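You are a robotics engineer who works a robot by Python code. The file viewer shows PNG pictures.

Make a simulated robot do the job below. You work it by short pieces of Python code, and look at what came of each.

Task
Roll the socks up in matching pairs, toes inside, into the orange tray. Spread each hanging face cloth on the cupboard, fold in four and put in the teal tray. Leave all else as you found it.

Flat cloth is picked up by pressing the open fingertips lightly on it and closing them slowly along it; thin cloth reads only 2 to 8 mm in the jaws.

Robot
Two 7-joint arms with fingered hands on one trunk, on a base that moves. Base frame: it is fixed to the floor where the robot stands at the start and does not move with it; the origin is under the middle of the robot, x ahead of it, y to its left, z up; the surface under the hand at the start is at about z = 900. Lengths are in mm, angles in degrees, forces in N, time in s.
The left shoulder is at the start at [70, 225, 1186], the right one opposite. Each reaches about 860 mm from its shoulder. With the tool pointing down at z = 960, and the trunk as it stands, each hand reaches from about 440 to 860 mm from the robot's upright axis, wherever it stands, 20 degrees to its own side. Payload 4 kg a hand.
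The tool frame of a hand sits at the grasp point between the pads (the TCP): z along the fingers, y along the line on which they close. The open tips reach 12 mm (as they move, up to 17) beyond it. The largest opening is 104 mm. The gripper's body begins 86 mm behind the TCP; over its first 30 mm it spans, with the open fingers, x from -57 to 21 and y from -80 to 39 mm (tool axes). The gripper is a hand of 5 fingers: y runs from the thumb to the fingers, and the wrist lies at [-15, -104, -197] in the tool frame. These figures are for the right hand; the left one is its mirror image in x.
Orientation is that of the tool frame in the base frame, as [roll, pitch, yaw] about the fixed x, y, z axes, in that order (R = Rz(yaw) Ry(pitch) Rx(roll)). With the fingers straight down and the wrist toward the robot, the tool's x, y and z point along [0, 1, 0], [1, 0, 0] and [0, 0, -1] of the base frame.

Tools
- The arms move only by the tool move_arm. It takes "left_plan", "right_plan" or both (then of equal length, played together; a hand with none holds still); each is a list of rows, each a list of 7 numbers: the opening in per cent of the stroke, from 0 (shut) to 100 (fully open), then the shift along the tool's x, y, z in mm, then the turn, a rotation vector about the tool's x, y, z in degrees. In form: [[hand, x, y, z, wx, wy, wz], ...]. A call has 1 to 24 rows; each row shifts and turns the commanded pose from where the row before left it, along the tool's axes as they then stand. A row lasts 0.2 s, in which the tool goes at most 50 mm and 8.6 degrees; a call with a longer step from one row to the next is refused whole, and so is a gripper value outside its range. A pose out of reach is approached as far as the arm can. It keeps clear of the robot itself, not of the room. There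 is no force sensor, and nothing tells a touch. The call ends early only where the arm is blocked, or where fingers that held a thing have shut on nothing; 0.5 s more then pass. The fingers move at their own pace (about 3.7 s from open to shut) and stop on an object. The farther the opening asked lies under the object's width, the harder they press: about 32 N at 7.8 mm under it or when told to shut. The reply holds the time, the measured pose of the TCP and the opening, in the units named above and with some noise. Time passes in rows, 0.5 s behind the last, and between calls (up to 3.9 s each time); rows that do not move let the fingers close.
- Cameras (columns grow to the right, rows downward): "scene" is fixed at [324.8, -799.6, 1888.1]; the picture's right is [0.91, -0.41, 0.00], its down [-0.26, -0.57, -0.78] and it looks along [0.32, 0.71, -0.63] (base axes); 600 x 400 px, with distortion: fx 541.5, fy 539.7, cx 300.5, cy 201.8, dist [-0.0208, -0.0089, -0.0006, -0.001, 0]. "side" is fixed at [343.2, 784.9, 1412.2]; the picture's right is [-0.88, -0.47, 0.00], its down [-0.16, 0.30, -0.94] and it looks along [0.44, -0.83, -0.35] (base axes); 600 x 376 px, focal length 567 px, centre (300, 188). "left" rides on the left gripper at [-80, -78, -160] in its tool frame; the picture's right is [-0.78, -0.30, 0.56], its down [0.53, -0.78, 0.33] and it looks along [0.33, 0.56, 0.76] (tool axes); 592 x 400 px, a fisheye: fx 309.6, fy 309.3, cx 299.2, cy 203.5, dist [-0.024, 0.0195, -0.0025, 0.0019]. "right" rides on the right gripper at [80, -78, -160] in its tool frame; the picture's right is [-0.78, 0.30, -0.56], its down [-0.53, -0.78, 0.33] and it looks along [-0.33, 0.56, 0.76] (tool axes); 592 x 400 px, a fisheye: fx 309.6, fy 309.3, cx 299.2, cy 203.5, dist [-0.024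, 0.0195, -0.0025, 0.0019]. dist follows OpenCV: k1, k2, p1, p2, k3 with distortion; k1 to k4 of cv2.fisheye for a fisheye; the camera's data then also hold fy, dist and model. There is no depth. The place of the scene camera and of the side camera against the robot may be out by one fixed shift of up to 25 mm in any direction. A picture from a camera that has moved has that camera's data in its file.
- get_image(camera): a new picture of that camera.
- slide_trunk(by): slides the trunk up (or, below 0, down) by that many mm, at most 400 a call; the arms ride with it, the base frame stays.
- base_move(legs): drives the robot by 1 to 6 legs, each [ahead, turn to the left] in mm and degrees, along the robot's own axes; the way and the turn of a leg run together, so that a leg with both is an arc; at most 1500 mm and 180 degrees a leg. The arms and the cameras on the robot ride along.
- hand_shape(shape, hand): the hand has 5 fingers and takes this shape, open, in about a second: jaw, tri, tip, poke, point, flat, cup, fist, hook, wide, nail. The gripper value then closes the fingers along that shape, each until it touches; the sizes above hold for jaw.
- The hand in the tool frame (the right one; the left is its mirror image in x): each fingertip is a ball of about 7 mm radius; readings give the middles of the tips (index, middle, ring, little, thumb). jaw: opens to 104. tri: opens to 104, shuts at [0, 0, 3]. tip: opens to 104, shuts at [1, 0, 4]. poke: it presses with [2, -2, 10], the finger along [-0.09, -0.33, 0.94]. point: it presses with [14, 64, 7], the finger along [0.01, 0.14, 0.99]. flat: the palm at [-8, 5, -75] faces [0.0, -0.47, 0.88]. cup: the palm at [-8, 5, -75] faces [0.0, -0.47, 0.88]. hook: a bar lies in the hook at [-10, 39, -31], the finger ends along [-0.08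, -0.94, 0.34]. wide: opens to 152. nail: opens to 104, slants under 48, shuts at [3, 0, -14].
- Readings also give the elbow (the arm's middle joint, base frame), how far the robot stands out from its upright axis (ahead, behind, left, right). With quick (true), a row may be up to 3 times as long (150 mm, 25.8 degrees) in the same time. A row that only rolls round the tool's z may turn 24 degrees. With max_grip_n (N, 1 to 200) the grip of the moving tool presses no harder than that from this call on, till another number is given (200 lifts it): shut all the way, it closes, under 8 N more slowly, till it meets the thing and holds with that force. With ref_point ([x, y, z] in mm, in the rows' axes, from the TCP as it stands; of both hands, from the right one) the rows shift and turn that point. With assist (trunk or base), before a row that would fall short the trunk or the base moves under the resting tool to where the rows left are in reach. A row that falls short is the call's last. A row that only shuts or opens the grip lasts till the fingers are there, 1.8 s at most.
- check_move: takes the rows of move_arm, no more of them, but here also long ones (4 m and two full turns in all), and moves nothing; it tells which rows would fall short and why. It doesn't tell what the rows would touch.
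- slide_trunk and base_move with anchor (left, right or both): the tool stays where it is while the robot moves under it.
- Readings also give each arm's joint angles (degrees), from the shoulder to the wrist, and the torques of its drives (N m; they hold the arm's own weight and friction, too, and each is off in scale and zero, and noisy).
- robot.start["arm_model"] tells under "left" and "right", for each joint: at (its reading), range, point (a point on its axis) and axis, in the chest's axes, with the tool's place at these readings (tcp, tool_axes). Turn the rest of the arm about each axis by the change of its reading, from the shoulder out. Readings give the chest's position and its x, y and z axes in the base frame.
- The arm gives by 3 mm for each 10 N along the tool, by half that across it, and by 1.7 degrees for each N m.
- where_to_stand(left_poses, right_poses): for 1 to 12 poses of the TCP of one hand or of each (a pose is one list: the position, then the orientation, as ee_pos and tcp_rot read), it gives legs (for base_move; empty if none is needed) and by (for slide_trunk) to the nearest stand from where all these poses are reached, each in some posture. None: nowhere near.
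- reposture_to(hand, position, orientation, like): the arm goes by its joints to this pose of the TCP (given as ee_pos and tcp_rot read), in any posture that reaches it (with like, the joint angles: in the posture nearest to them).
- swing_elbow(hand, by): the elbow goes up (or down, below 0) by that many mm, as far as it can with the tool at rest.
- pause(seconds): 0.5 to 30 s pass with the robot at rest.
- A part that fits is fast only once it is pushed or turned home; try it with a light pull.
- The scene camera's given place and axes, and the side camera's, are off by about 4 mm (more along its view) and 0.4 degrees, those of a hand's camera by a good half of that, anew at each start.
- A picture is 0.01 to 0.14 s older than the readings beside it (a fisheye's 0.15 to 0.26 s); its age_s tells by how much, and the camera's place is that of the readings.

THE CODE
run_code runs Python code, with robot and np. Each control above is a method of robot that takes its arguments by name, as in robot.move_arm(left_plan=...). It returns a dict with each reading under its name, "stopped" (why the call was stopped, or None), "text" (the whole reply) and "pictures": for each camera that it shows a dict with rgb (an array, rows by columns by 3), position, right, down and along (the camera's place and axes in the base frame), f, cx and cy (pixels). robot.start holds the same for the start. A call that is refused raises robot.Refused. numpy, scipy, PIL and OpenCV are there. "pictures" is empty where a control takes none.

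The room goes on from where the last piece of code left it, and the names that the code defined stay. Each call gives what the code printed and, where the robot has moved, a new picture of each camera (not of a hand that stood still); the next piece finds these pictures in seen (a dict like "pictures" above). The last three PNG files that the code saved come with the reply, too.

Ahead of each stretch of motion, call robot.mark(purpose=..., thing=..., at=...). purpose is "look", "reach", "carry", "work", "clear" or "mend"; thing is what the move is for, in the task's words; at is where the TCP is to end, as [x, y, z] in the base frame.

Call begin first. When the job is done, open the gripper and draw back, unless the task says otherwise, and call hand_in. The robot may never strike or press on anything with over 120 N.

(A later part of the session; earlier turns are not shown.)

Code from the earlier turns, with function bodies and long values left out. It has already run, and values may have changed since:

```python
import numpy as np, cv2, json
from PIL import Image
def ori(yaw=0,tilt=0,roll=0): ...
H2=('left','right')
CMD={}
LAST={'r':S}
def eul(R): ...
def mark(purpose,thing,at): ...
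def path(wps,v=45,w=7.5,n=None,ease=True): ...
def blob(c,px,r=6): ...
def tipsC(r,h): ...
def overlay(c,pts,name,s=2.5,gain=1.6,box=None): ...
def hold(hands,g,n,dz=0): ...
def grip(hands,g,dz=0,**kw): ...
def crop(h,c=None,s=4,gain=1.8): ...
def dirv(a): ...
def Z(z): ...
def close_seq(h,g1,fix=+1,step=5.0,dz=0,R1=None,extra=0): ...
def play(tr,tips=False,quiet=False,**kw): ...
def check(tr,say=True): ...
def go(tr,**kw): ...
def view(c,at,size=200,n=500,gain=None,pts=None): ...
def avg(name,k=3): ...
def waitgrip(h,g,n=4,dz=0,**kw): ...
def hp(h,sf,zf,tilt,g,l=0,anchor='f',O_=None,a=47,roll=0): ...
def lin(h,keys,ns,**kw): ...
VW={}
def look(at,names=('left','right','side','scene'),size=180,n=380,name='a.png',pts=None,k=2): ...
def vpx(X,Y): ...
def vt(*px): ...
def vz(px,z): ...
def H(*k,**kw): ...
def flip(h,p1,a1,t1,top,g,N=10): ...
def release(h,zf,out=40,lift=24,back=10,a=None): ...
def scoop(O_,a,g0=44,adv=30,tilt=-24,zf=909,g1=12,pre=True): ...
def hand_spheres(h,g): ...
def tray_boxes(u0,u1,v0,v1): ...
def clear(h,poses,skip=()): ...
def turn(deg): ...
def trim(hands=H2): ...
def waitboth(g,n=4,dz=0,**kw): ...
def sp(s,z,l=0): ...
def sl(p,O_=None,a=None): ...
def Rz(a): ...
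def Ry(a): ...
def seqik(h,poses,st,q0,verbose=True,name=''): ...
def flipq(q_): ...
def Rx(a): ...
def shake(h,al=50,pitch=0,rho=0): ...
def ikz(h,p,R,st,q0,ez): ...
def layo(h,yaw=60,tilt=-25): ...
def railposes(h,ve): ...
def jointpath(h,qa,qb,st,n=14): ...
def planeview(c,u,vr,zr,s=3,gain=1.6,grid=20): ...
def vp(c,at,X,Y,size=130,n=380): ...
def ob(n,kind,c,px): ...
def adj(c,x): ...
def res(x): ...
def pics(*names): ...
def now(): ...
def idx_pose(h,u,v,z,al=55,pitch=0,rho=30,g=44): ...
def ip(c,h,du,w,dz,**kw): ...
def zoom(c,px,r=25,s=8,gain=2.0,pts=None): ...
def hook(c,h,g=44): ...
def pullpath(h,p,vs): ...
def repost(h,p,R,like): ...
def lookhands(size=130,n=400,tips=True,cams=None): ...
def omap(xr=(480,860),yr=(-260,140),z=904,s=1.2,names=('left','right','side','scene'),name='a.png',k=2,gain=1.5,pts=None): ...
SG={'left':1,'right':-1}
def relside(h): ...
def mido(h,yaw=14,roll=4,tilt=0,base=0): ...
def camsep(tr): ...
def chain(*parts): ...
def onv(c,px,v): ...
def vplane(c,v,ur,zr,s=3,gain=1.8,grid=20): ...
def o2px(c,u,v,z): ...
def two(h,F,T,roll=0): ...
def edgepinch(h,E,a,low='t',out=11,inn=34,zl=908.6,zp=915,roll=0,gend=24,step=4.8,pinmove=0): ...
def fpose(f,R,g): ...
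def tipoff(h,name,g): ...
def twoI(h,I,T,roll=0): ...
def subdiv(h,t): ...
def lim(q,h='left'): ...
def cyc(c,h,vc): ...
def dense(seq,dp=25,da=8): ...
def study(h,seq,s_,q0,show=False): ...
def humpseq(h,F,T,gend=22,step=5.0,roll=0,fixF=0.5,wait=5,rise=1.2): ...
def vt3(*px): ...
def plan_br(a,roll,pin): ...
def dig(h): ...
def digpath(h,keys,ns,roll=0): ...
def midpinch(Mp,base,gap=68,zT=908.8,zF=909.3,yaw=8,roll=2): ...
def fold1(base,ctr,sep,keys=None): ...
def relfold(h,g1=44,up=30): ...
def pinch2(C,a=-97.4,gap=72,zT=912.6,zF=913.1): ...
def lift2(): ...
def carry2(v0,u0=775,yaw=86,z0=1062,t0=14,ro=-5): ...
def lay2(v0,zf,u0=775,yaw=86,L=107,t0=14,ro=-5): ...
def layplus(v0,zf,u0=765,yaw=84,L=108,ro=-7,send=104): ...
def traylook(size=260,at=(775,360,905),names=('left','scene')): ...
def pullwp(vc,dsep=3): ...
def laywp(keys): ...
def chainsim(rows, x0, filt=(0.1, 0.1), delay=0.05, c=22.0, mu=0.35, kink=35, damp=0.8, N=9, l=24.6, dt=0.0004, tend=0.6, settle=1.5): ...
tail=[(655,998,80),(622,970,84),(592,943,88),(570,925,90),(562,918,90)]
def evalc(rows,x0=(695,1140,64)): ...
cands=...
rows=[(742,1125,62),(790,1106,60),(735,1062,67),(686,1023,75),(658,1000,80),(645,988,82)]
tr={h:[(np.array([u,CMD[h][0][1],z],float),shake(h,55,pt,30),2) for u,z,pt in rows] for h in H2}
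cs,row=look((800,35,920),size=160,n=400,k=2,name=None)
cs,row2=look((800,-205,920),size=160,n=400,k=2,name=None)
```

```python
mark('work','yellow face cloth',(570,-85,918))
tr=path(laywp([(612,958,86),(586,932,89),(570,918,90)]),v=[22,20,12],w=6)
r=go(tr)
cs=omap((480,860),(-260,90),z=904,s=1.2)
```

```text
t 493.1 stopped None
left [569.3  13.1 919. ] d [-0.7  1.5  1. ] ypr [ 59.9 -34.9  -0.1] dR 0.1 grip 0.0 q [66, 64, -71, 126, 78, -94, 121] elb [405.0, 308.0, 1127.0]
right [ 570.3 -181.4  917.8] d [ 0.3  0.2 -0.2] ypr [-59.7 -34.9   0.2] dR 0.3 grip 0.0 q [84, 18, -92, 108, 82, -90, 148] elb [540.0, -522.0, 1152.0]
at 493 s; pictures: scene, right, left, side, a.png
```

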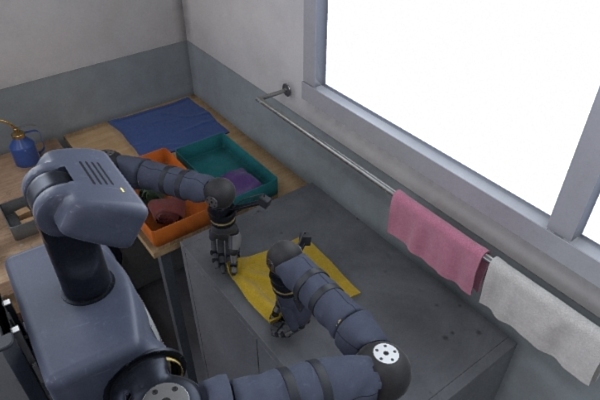

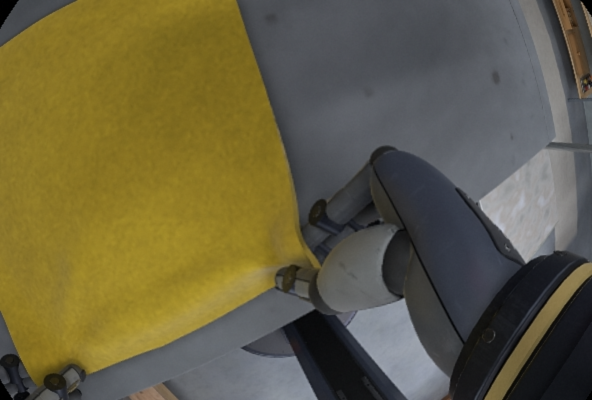

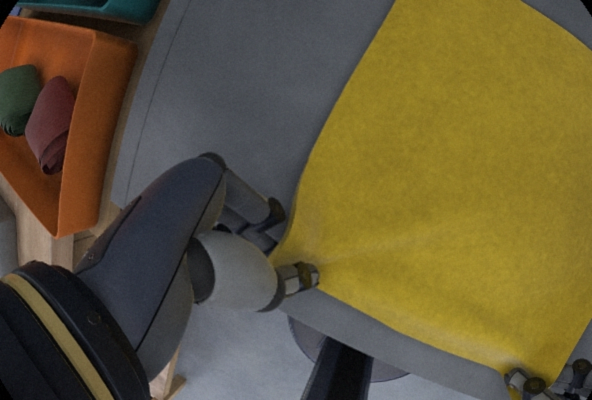

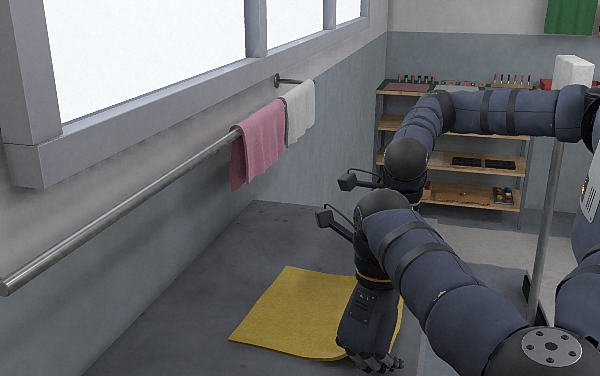

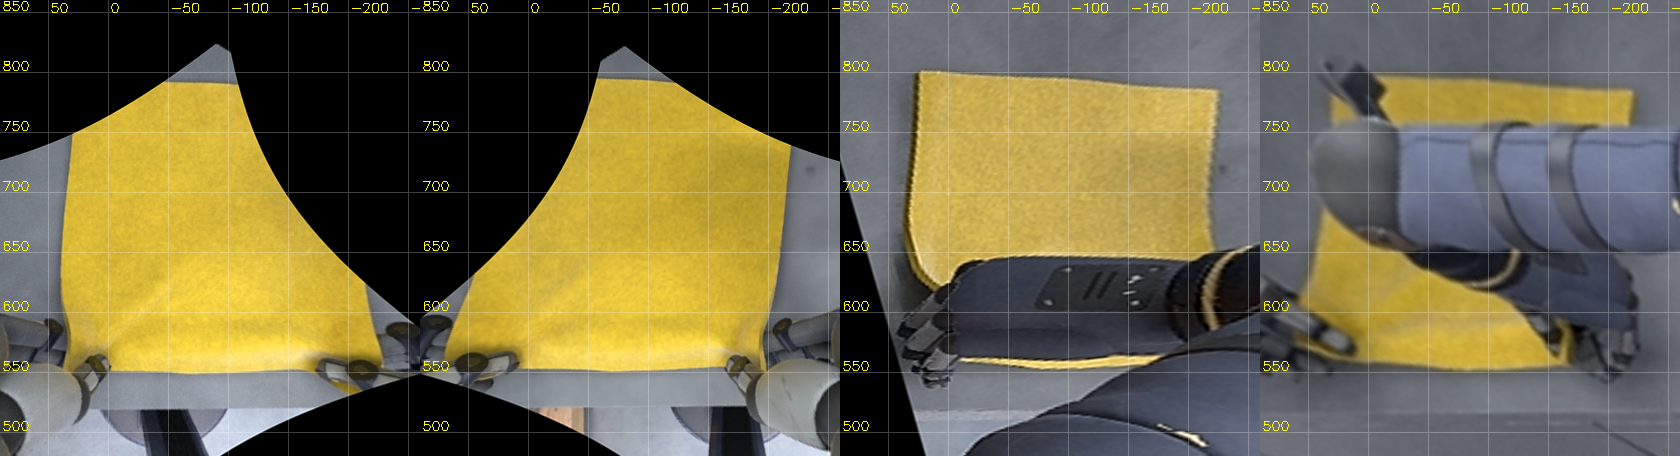

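```python
def release_hover(vc,base,uc=665):
    t1={h:relside(h) for h in H2};save=dict(CMD)
    for h in H2: CMD[h]=t1[h][-1]
    n=dirv(base+90)
    wp={h:[((600,save[h][0][1]+SG[h]*42,970),ori(SG[h]*28,-20),46),(np.array([uc,vc,980.])+SG[h]*103*n,mido(h,8,2,0,base),54)] for h in H2}
    t2=path(wp,v=[22,24],w=8)
    CMD.update(save)
    return {h:t1[h]+t2[h] for h in H2}
tr=release_hover(-88,-3.5)
print({h:clear(h,tr[h]) for h in H2},camsep(tr),len(tr['left']))
mark('clear','yellow face cloth',(665,-88,980))
r=go(tr)
cs=omap((500,850),(-250,80),z=904,s=1.9)
```

```text
{'left': {'cup': (2.2, 0, 0)}, 'right': {'cup': (2.2, 0, 0)}} (79, 15) 17
t 497.7 stopped None
left [670.5  15.5 979.4] d [-0.8  0.7 -0.6] ypr [-11.7   0.1  -1.9] dR 0.2 grip 53.3 q [71, 67, -70, 125, 58, -70, 52] elb [399.0, 314.0, 1145.0]
right [ 658.8 -190.6  979.4] d [ 0.   0.2 -0.6] ypr [ 4.6 -0.   1.8] dR 0.2 grip 51.4 q [96, 19, -98, 113, 55, -80, 92] elb [539.0, -528.0, 1216.0]
at 498 s; pictures: scene, right, left, side, a.png
```

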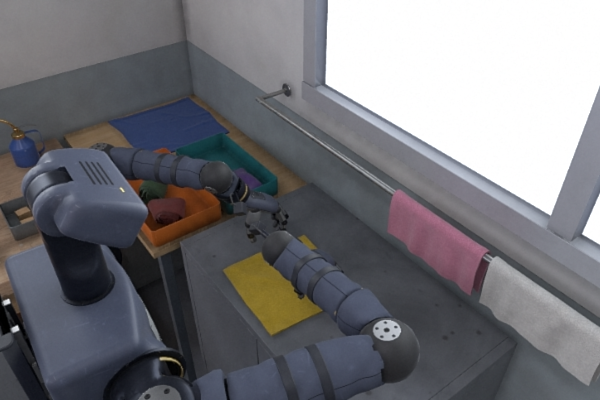

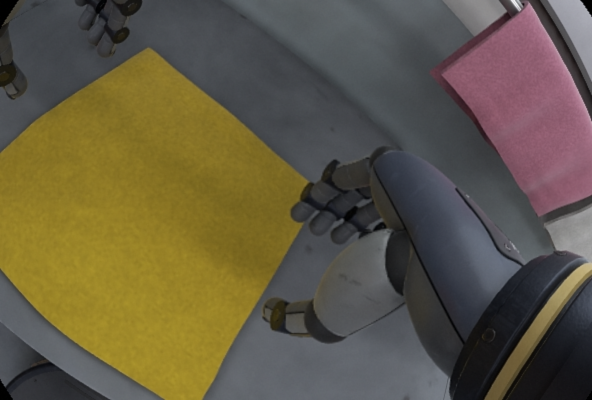

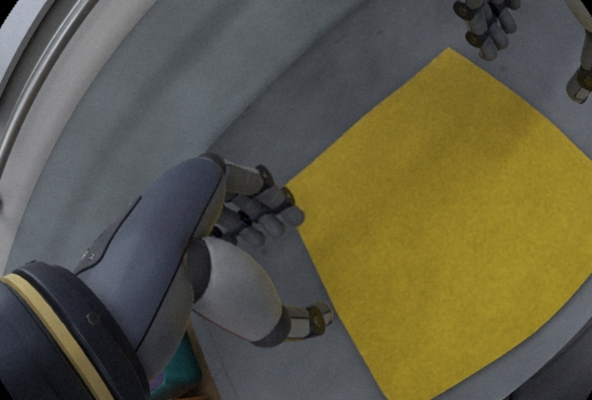

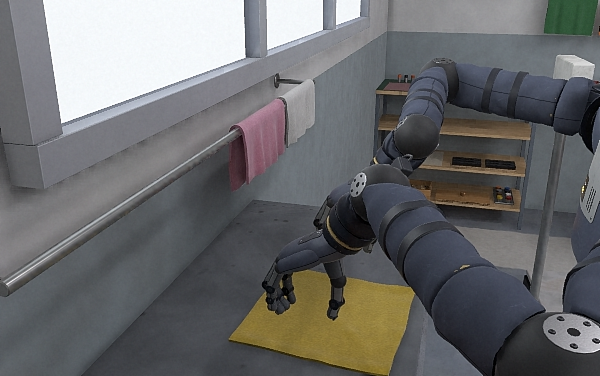

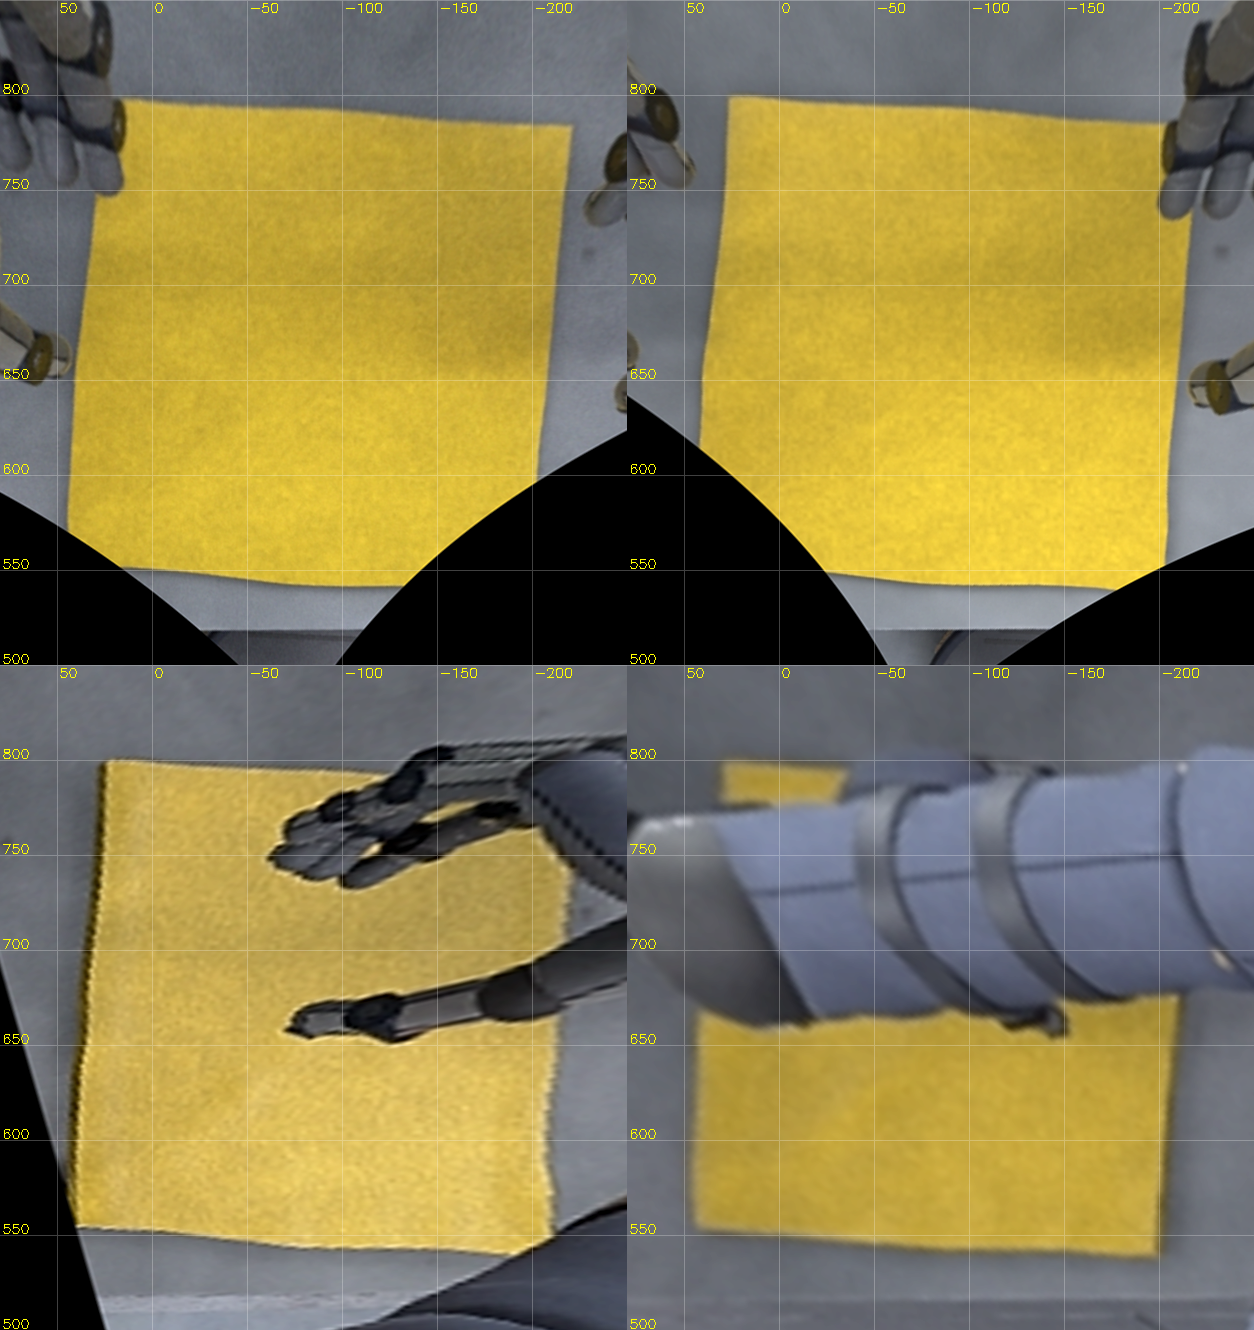

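```python
trim()
base=-3.8
tr=midpinch({'left':(677.3,14.8),'right':(664.6,-188.2)},base)
print({h:clear(h,tr[h]) for h in H2},camsep(tr),len(tr['left']))
mark('reach','yellow face cloth',(671,-87,912))
r=go(tr,max_grip_n=8)
cs=omap((500,850),(-250,80),z=904,s=1.9)
```

```text
{'left': {'cup': (-0.4, 15, 20)}, 'right': {'cup': (-0.4, 15, 20)}} (79, 3) 22
t 502.9 stopped None
left [677.2  14.4 914.1] d [-0.1 -0.5  0.5] ypr [-11.9   5.1  -2.1] dR 0.2 grip 14.1 q [62, 67, -75, 125, 42, -59, 58] elb [386.0, 316.0, 1123.0]
right [ 664.9 -187.9  914.5] d [0.3 0.4 0.9] ypr [4.  5.2 2.2] dR 0.3 grip 10.0 q [89, 18, -105, 112, 40, -78, 100] elb [543.0, -520.0, 1177.0]
at 503 s; pictures: scene, right, left, side, a.png
```

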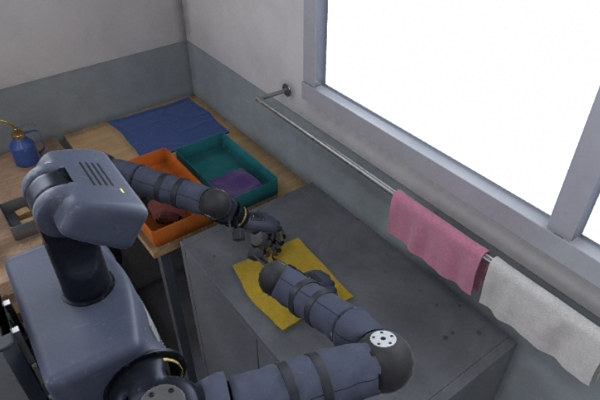

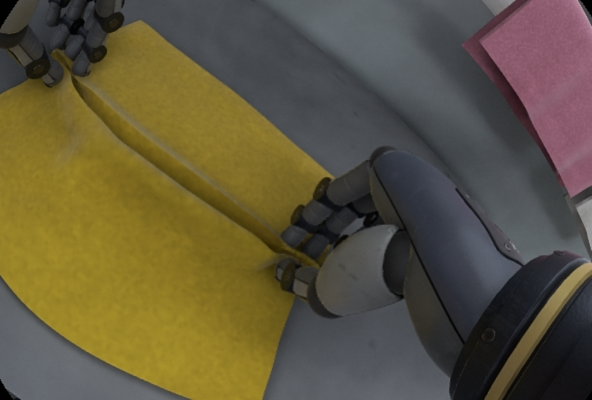

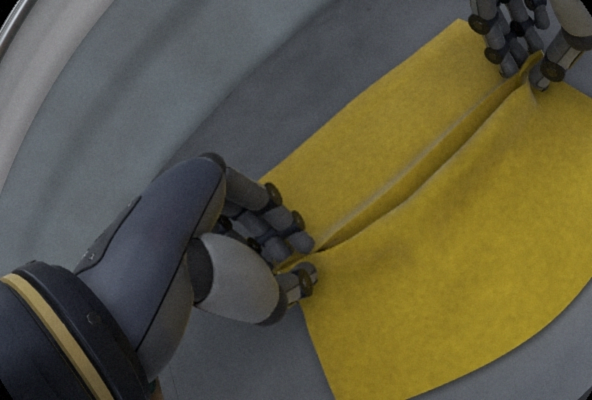

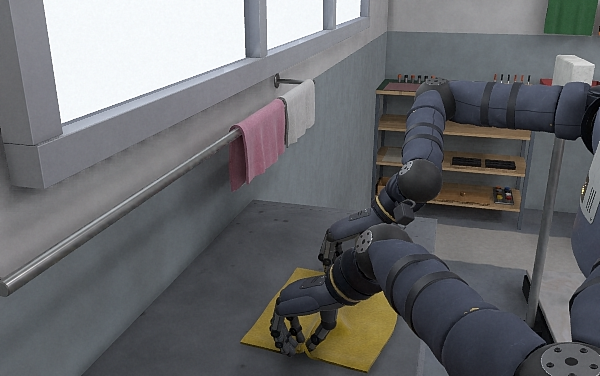

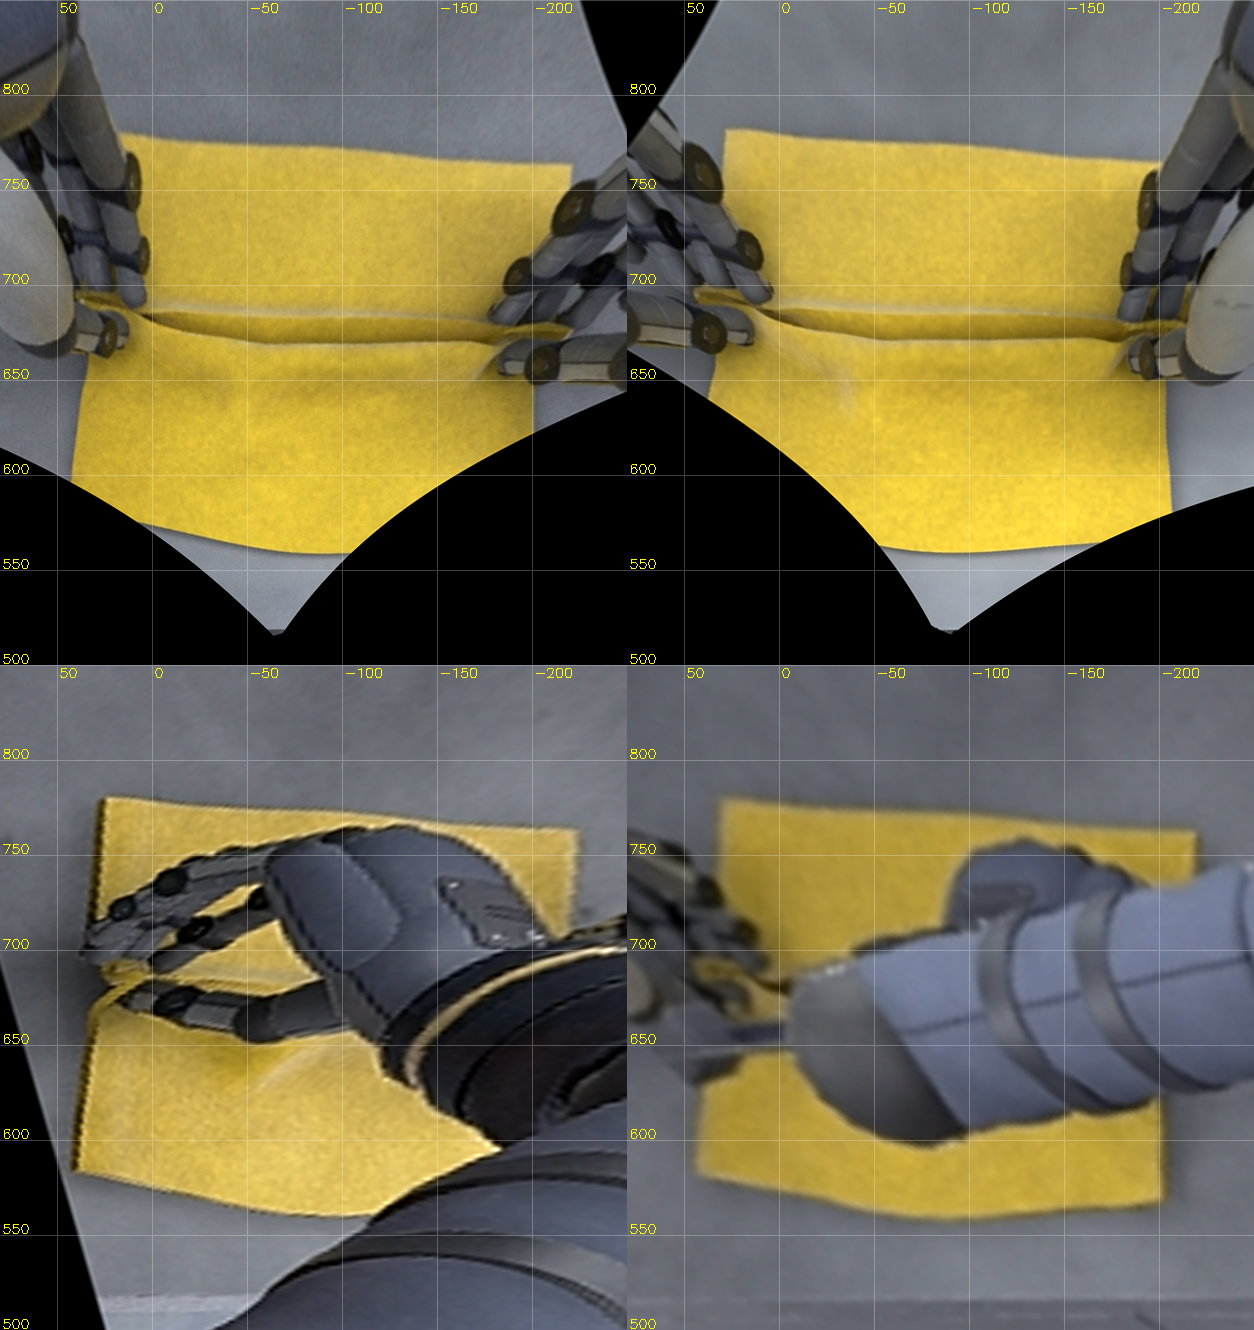

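```python
cs=lookhands(size=90,tips=False)
print(LAST['r']['left_grip_width'],LAST['r']['right_grip_width'])
```

```text
14.1 10.0
at 503 s; pictures: a.png
```

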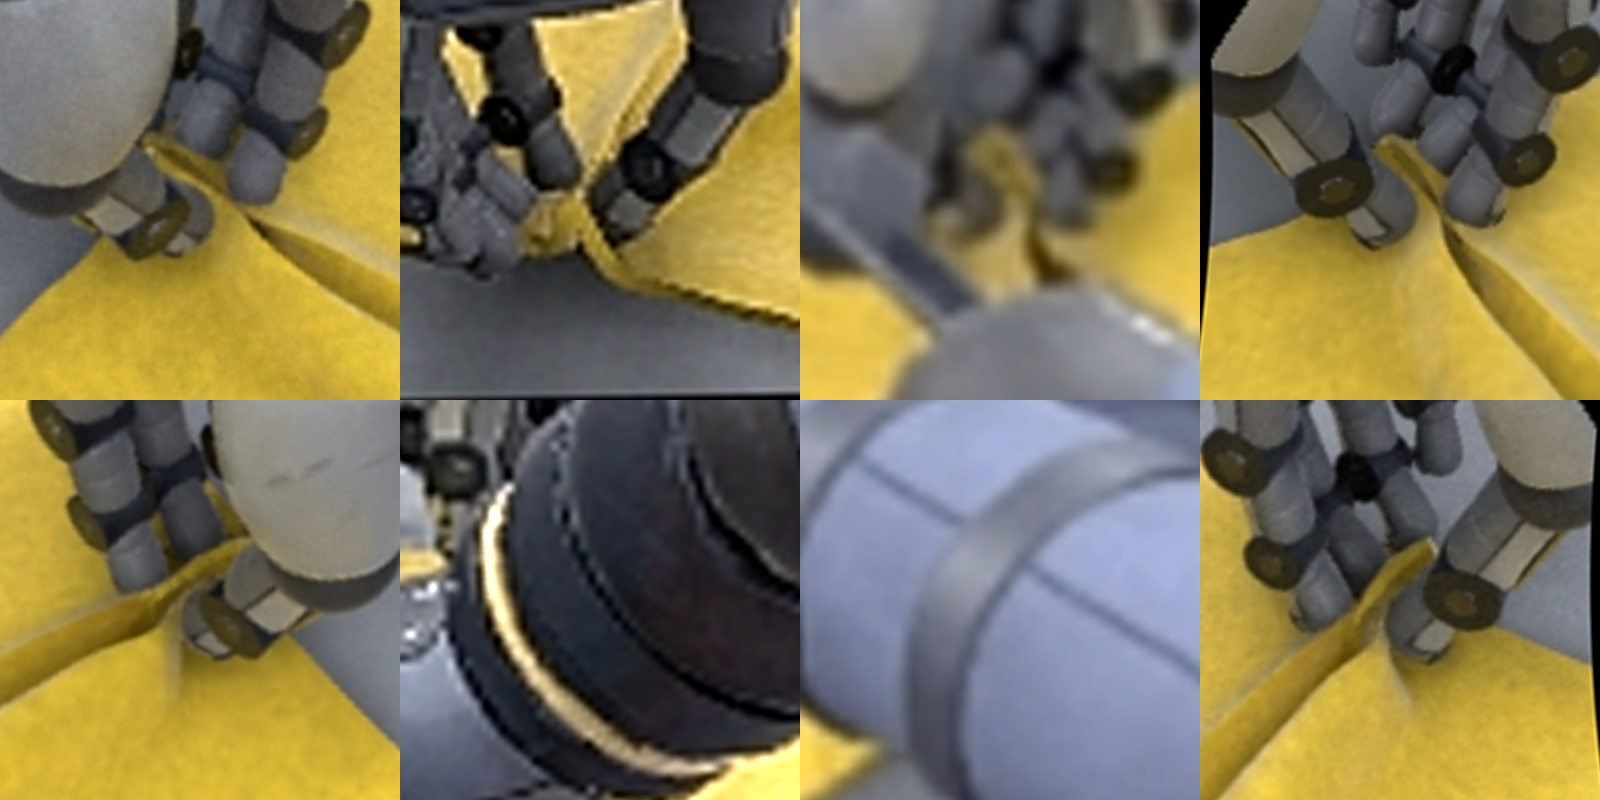

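```python
trF=fold1(base,(618,-83.5),204)
print({h:clear(h,trF[h]) for h in H2},camsep(trF),len(trF['left']));print([a[0].round().tolist() for a in trF['left']])
k=[i for i,a in enumerate(trF['left']) if a[0][2]>965][0]
mark('work','yellow face cloth',(618,-83.5,921))
r=go({h:trF[h][:k+1] for h in H2});trF={h:trF[h][k+1:] for h in H2}
cs=lookhands(size=120,tips=False)
```

```text
{'left': {'cup': (1.5, 0, 20)}, 'right': {'cup': (1.5, 0, 20)}} (78, 10) 26
[[677.0, 15.0, 914.0], [677.0, 15.0, 915.0], [677.0, 15.0, 919.0], [678.0, 15.0, 928.0], [682.0, 15.0, 945.0], [688.0, 14.0, 965.0], [696.0, 14.0, 984.0], [706.0, 13.0, 999.0], [721.0, 12.0, 1014.0], [739.0, 11.0, 1026.0], [756.0, 10.0, 1030.0], [772.0, 8.0, 1030.0], [773.0, 8.0, 1026.0], [768.0, 9.0, 1016.0], [753.0, 10.0, 1010.0], [736.0, 11.0, 1004.0], [719.0, 12.0, 998.0], [704.0, 13.0, 990.0], [690.0, 14.0, 978.0], [677.0, 15.0, 967.0], [666.0, 16.0, 954.0], [655.0, 16.0, 942.0], [645.0, 17.0, 933.0], [636.0, 17.0, 927.0], [628.0, 18.0, 923.0], [625.0, 18.0, 922.0]]
t 504.8 stopped None
left [696.1  14.  984.3] d [-0.1  0.4  0.7] ypr [-11.9   2.5  -1.8] dR 0.3 grip 11.8 q [72, 65, -71, 122, 57, -68, 50] elb [409.0, 308.0, 1144.0]
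right [ 683.  -189.7  983.6] d [0.2 0.2 0. ] ypr [4.1 2.4 2.2] dR 0.2 grip 9.6 q [96, 19, -98, 110, 53, -78, 91] elb [539.0, -527.0, 1217.0]
at 505 s; pictures: scene, right, left, side, a.png
```

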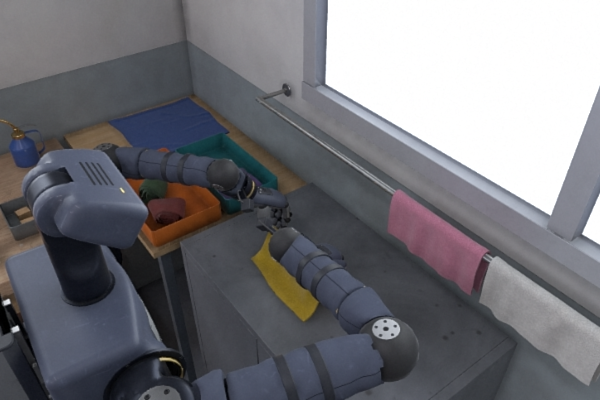

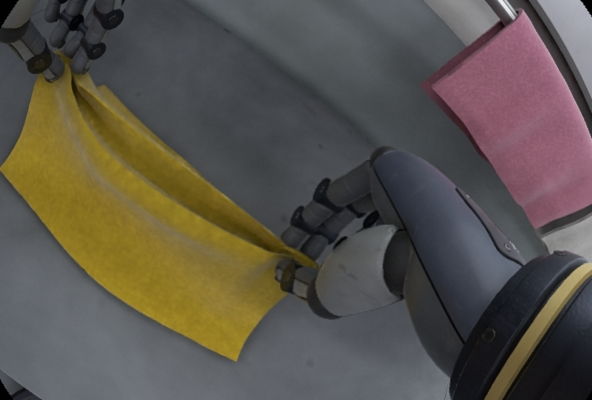

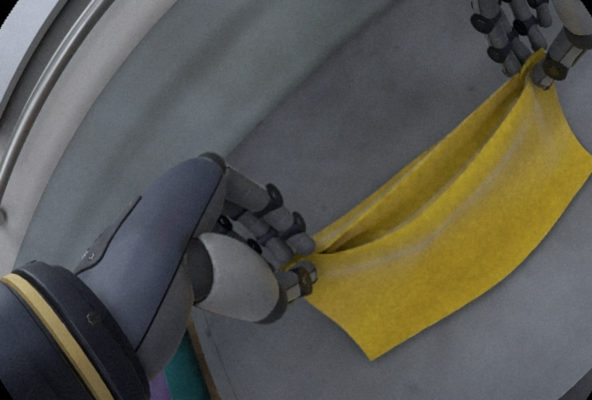

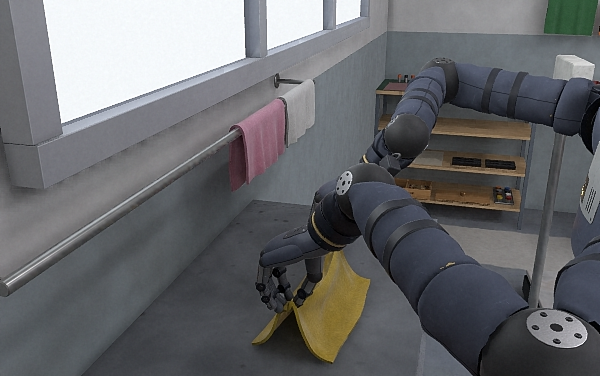

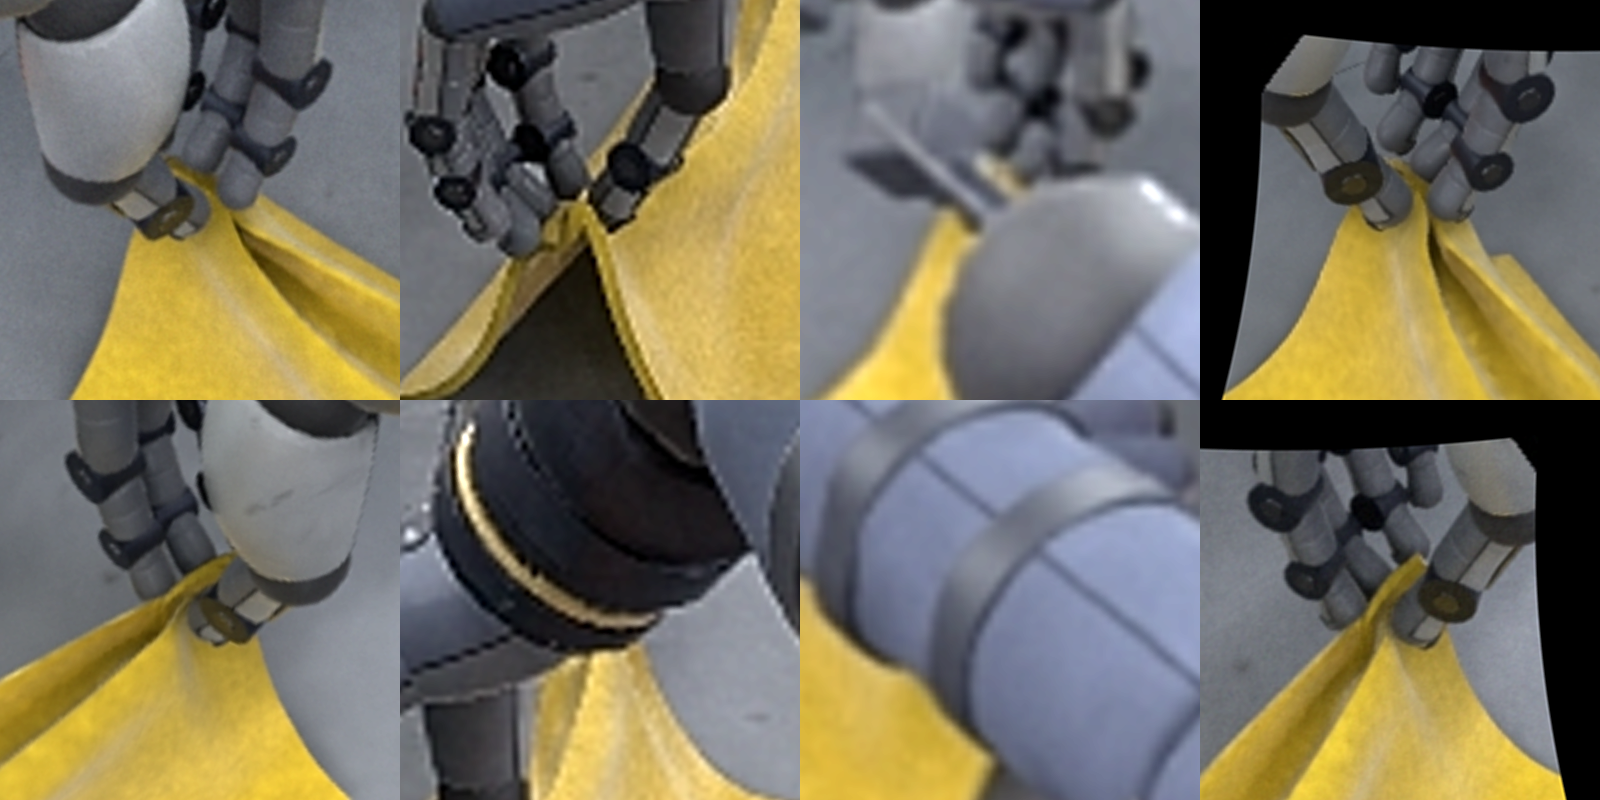

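```python
cs={m:avg(m,4) for m in ('side','left','right','scene')}
Image.fromarray(vplane(cs['side'],36,(610,790),(890,1010),7,1.8,10)).save('a.png')
Image.fromarray(np.hstack([view(cs[m],(690,-87,960),300,800) for m in ('left','right')])).save('b.png')
```

```text
at 505 s; pictures: a.png, b.png
```

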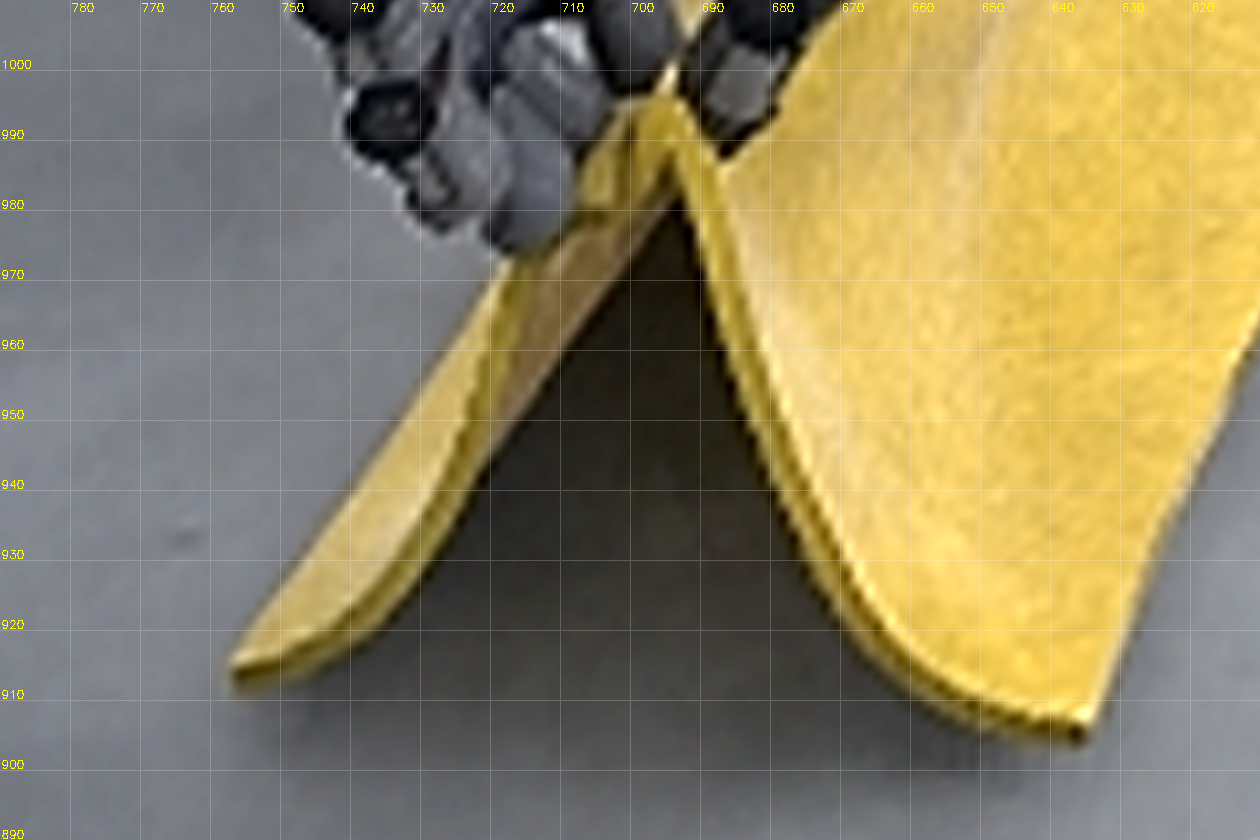

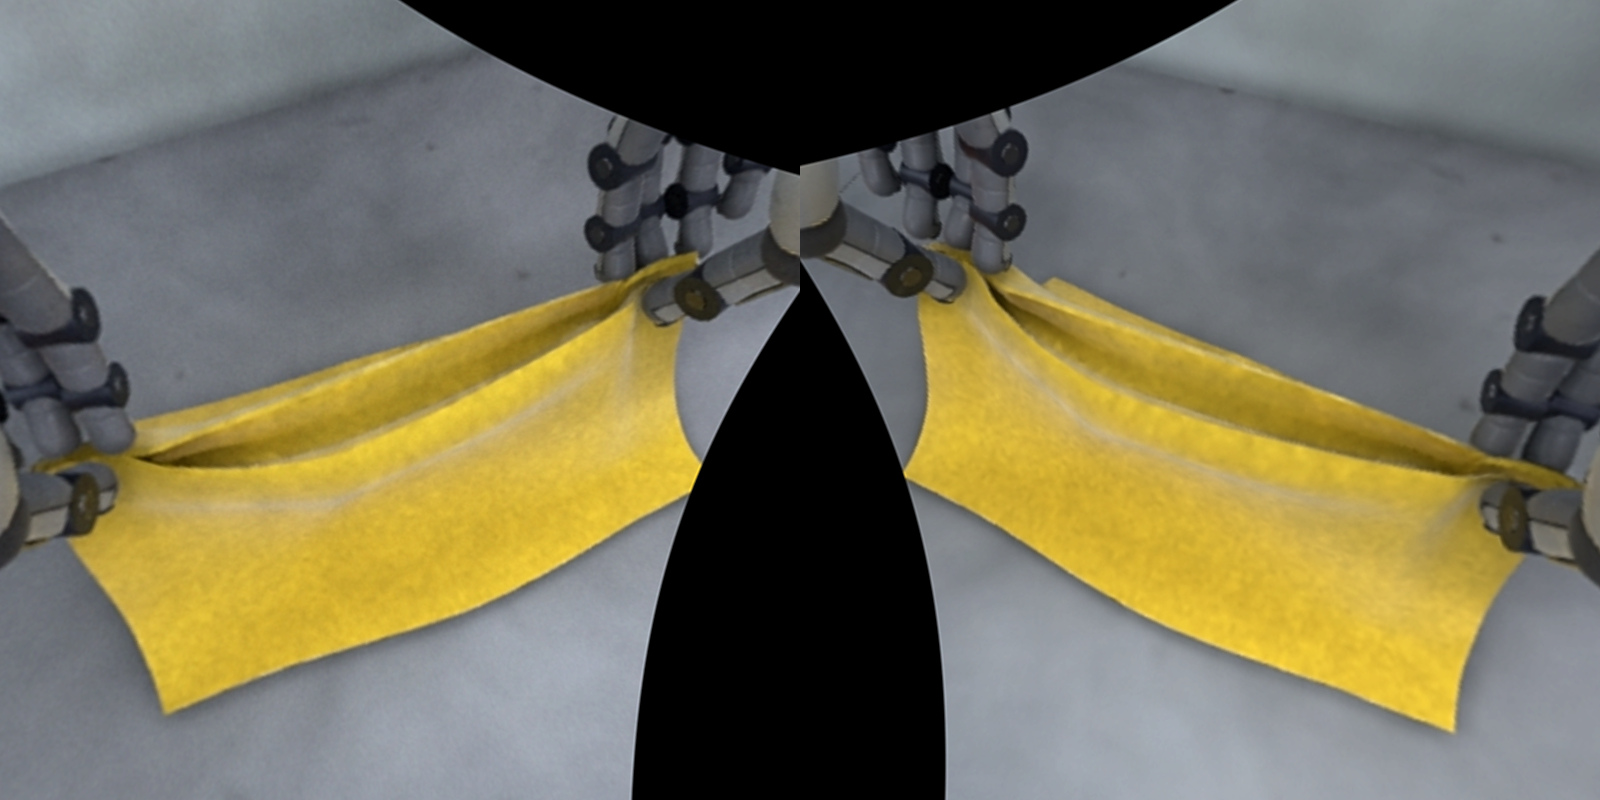

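```python
n_=dirv(base+90)
mark('work','yellow face cloth',(696,-88,984))
tr={h:[(CMD[h][0]+SG[h]*n_*x,CMD[h][1],2) for x in (1.5,3,4.5,4.5)] for h in H2}
r=go(tr)
cs={m:avg(m,3) for m in ('side','left','right')}
Image.fromarray(np.hstack([view(cs[m],(690,-87,960),300,800) for m in ('left','right')])).save('b.png')
```

```text
t 506.0 stopped None
left [697.   18.2 984. ] d [0.5 0.1 0.4] ypr [-11.9   2.5  -1.9] dR 0.2 grip 11.8 q [72, 65, -71, 121, 57, -68, 50] elb [405.0, 310.0, 1145.0]
right [ 683.6 -194.3  983.5] d [ 1.2  0.2 -0.1] ypr [4.  2.5 2.2] dR 0.3 grip 9.6 q [96, 20, -98, 110, 53, -78, 91] elb [537.0, -530.0, 1216.0]
at 506 s; pictures: scene, right, left, side, b.png
```

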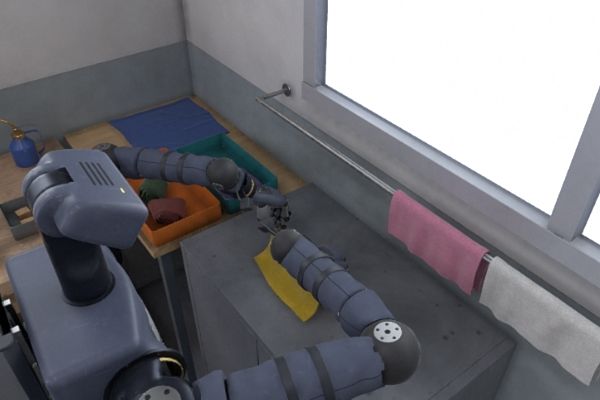

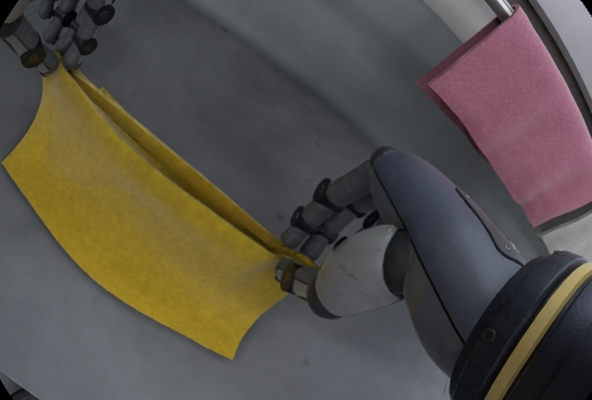

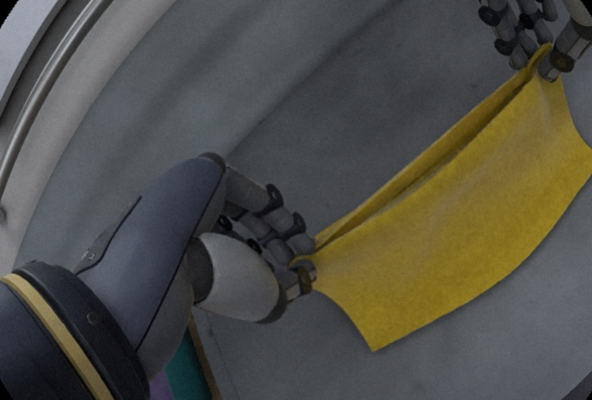

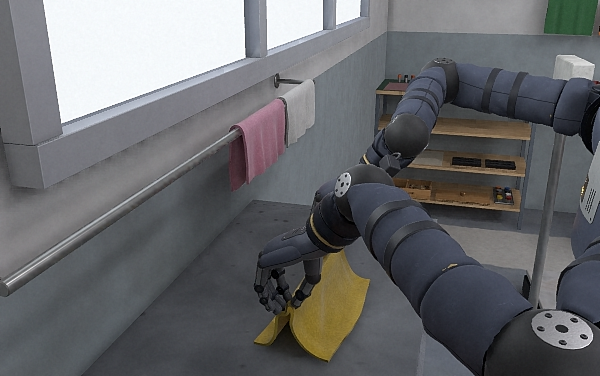

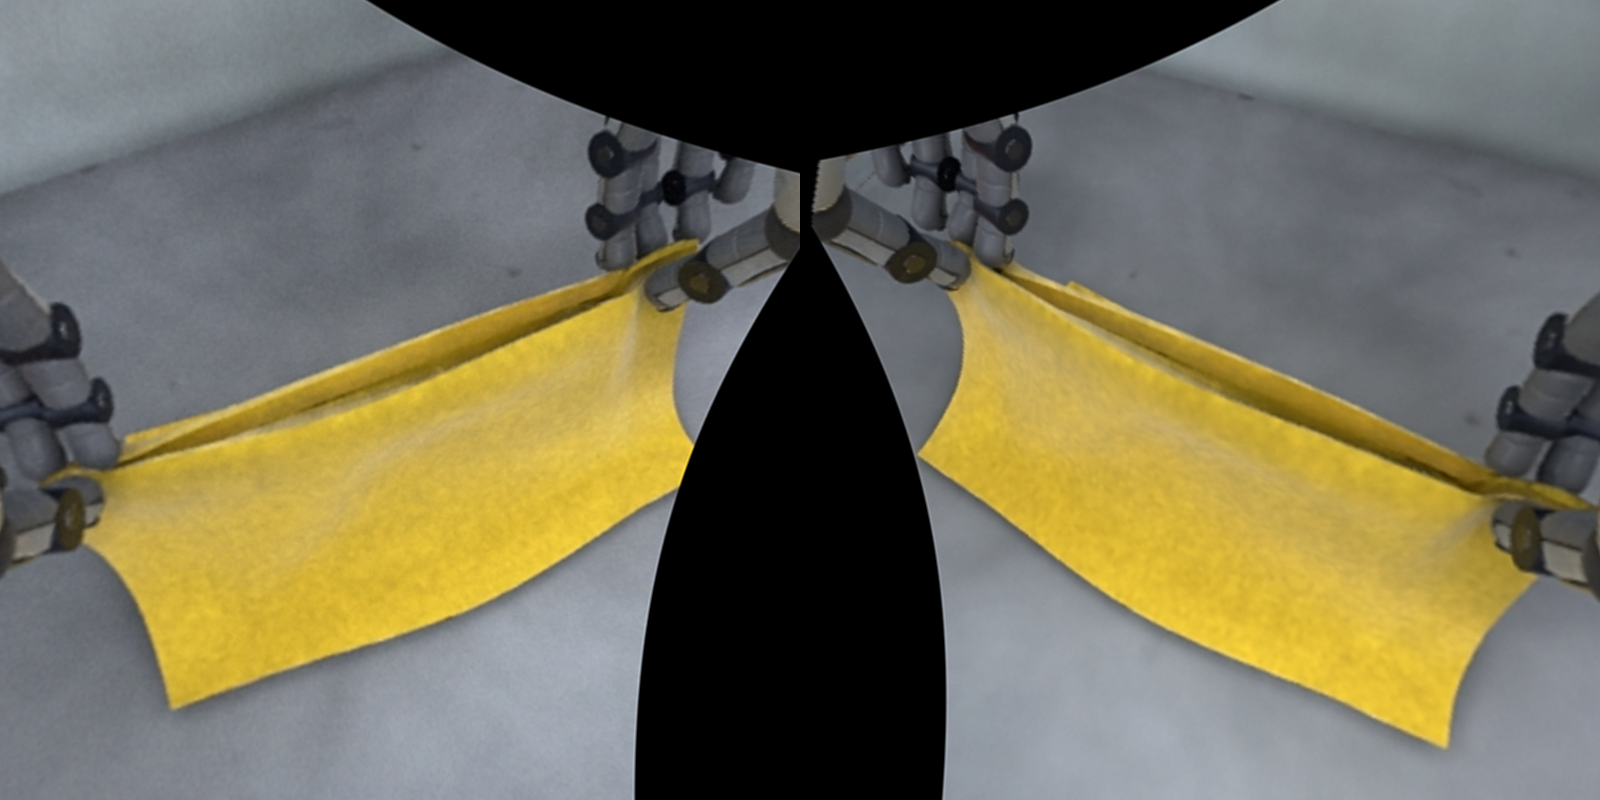

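```python
cs=omap((560,800),(-240,70),z=904,s=2.4,k=3)
Image.fromarray(np.hstack([view(cs[m],CMD[h][0]+np.array([0,0,-10]),110,500) for m,h in (('left','left'),('right','left'),('right','right'),('left','right'))])).save('b.png')
```

```text
at 506 s; pictures: a.png, b.png
```

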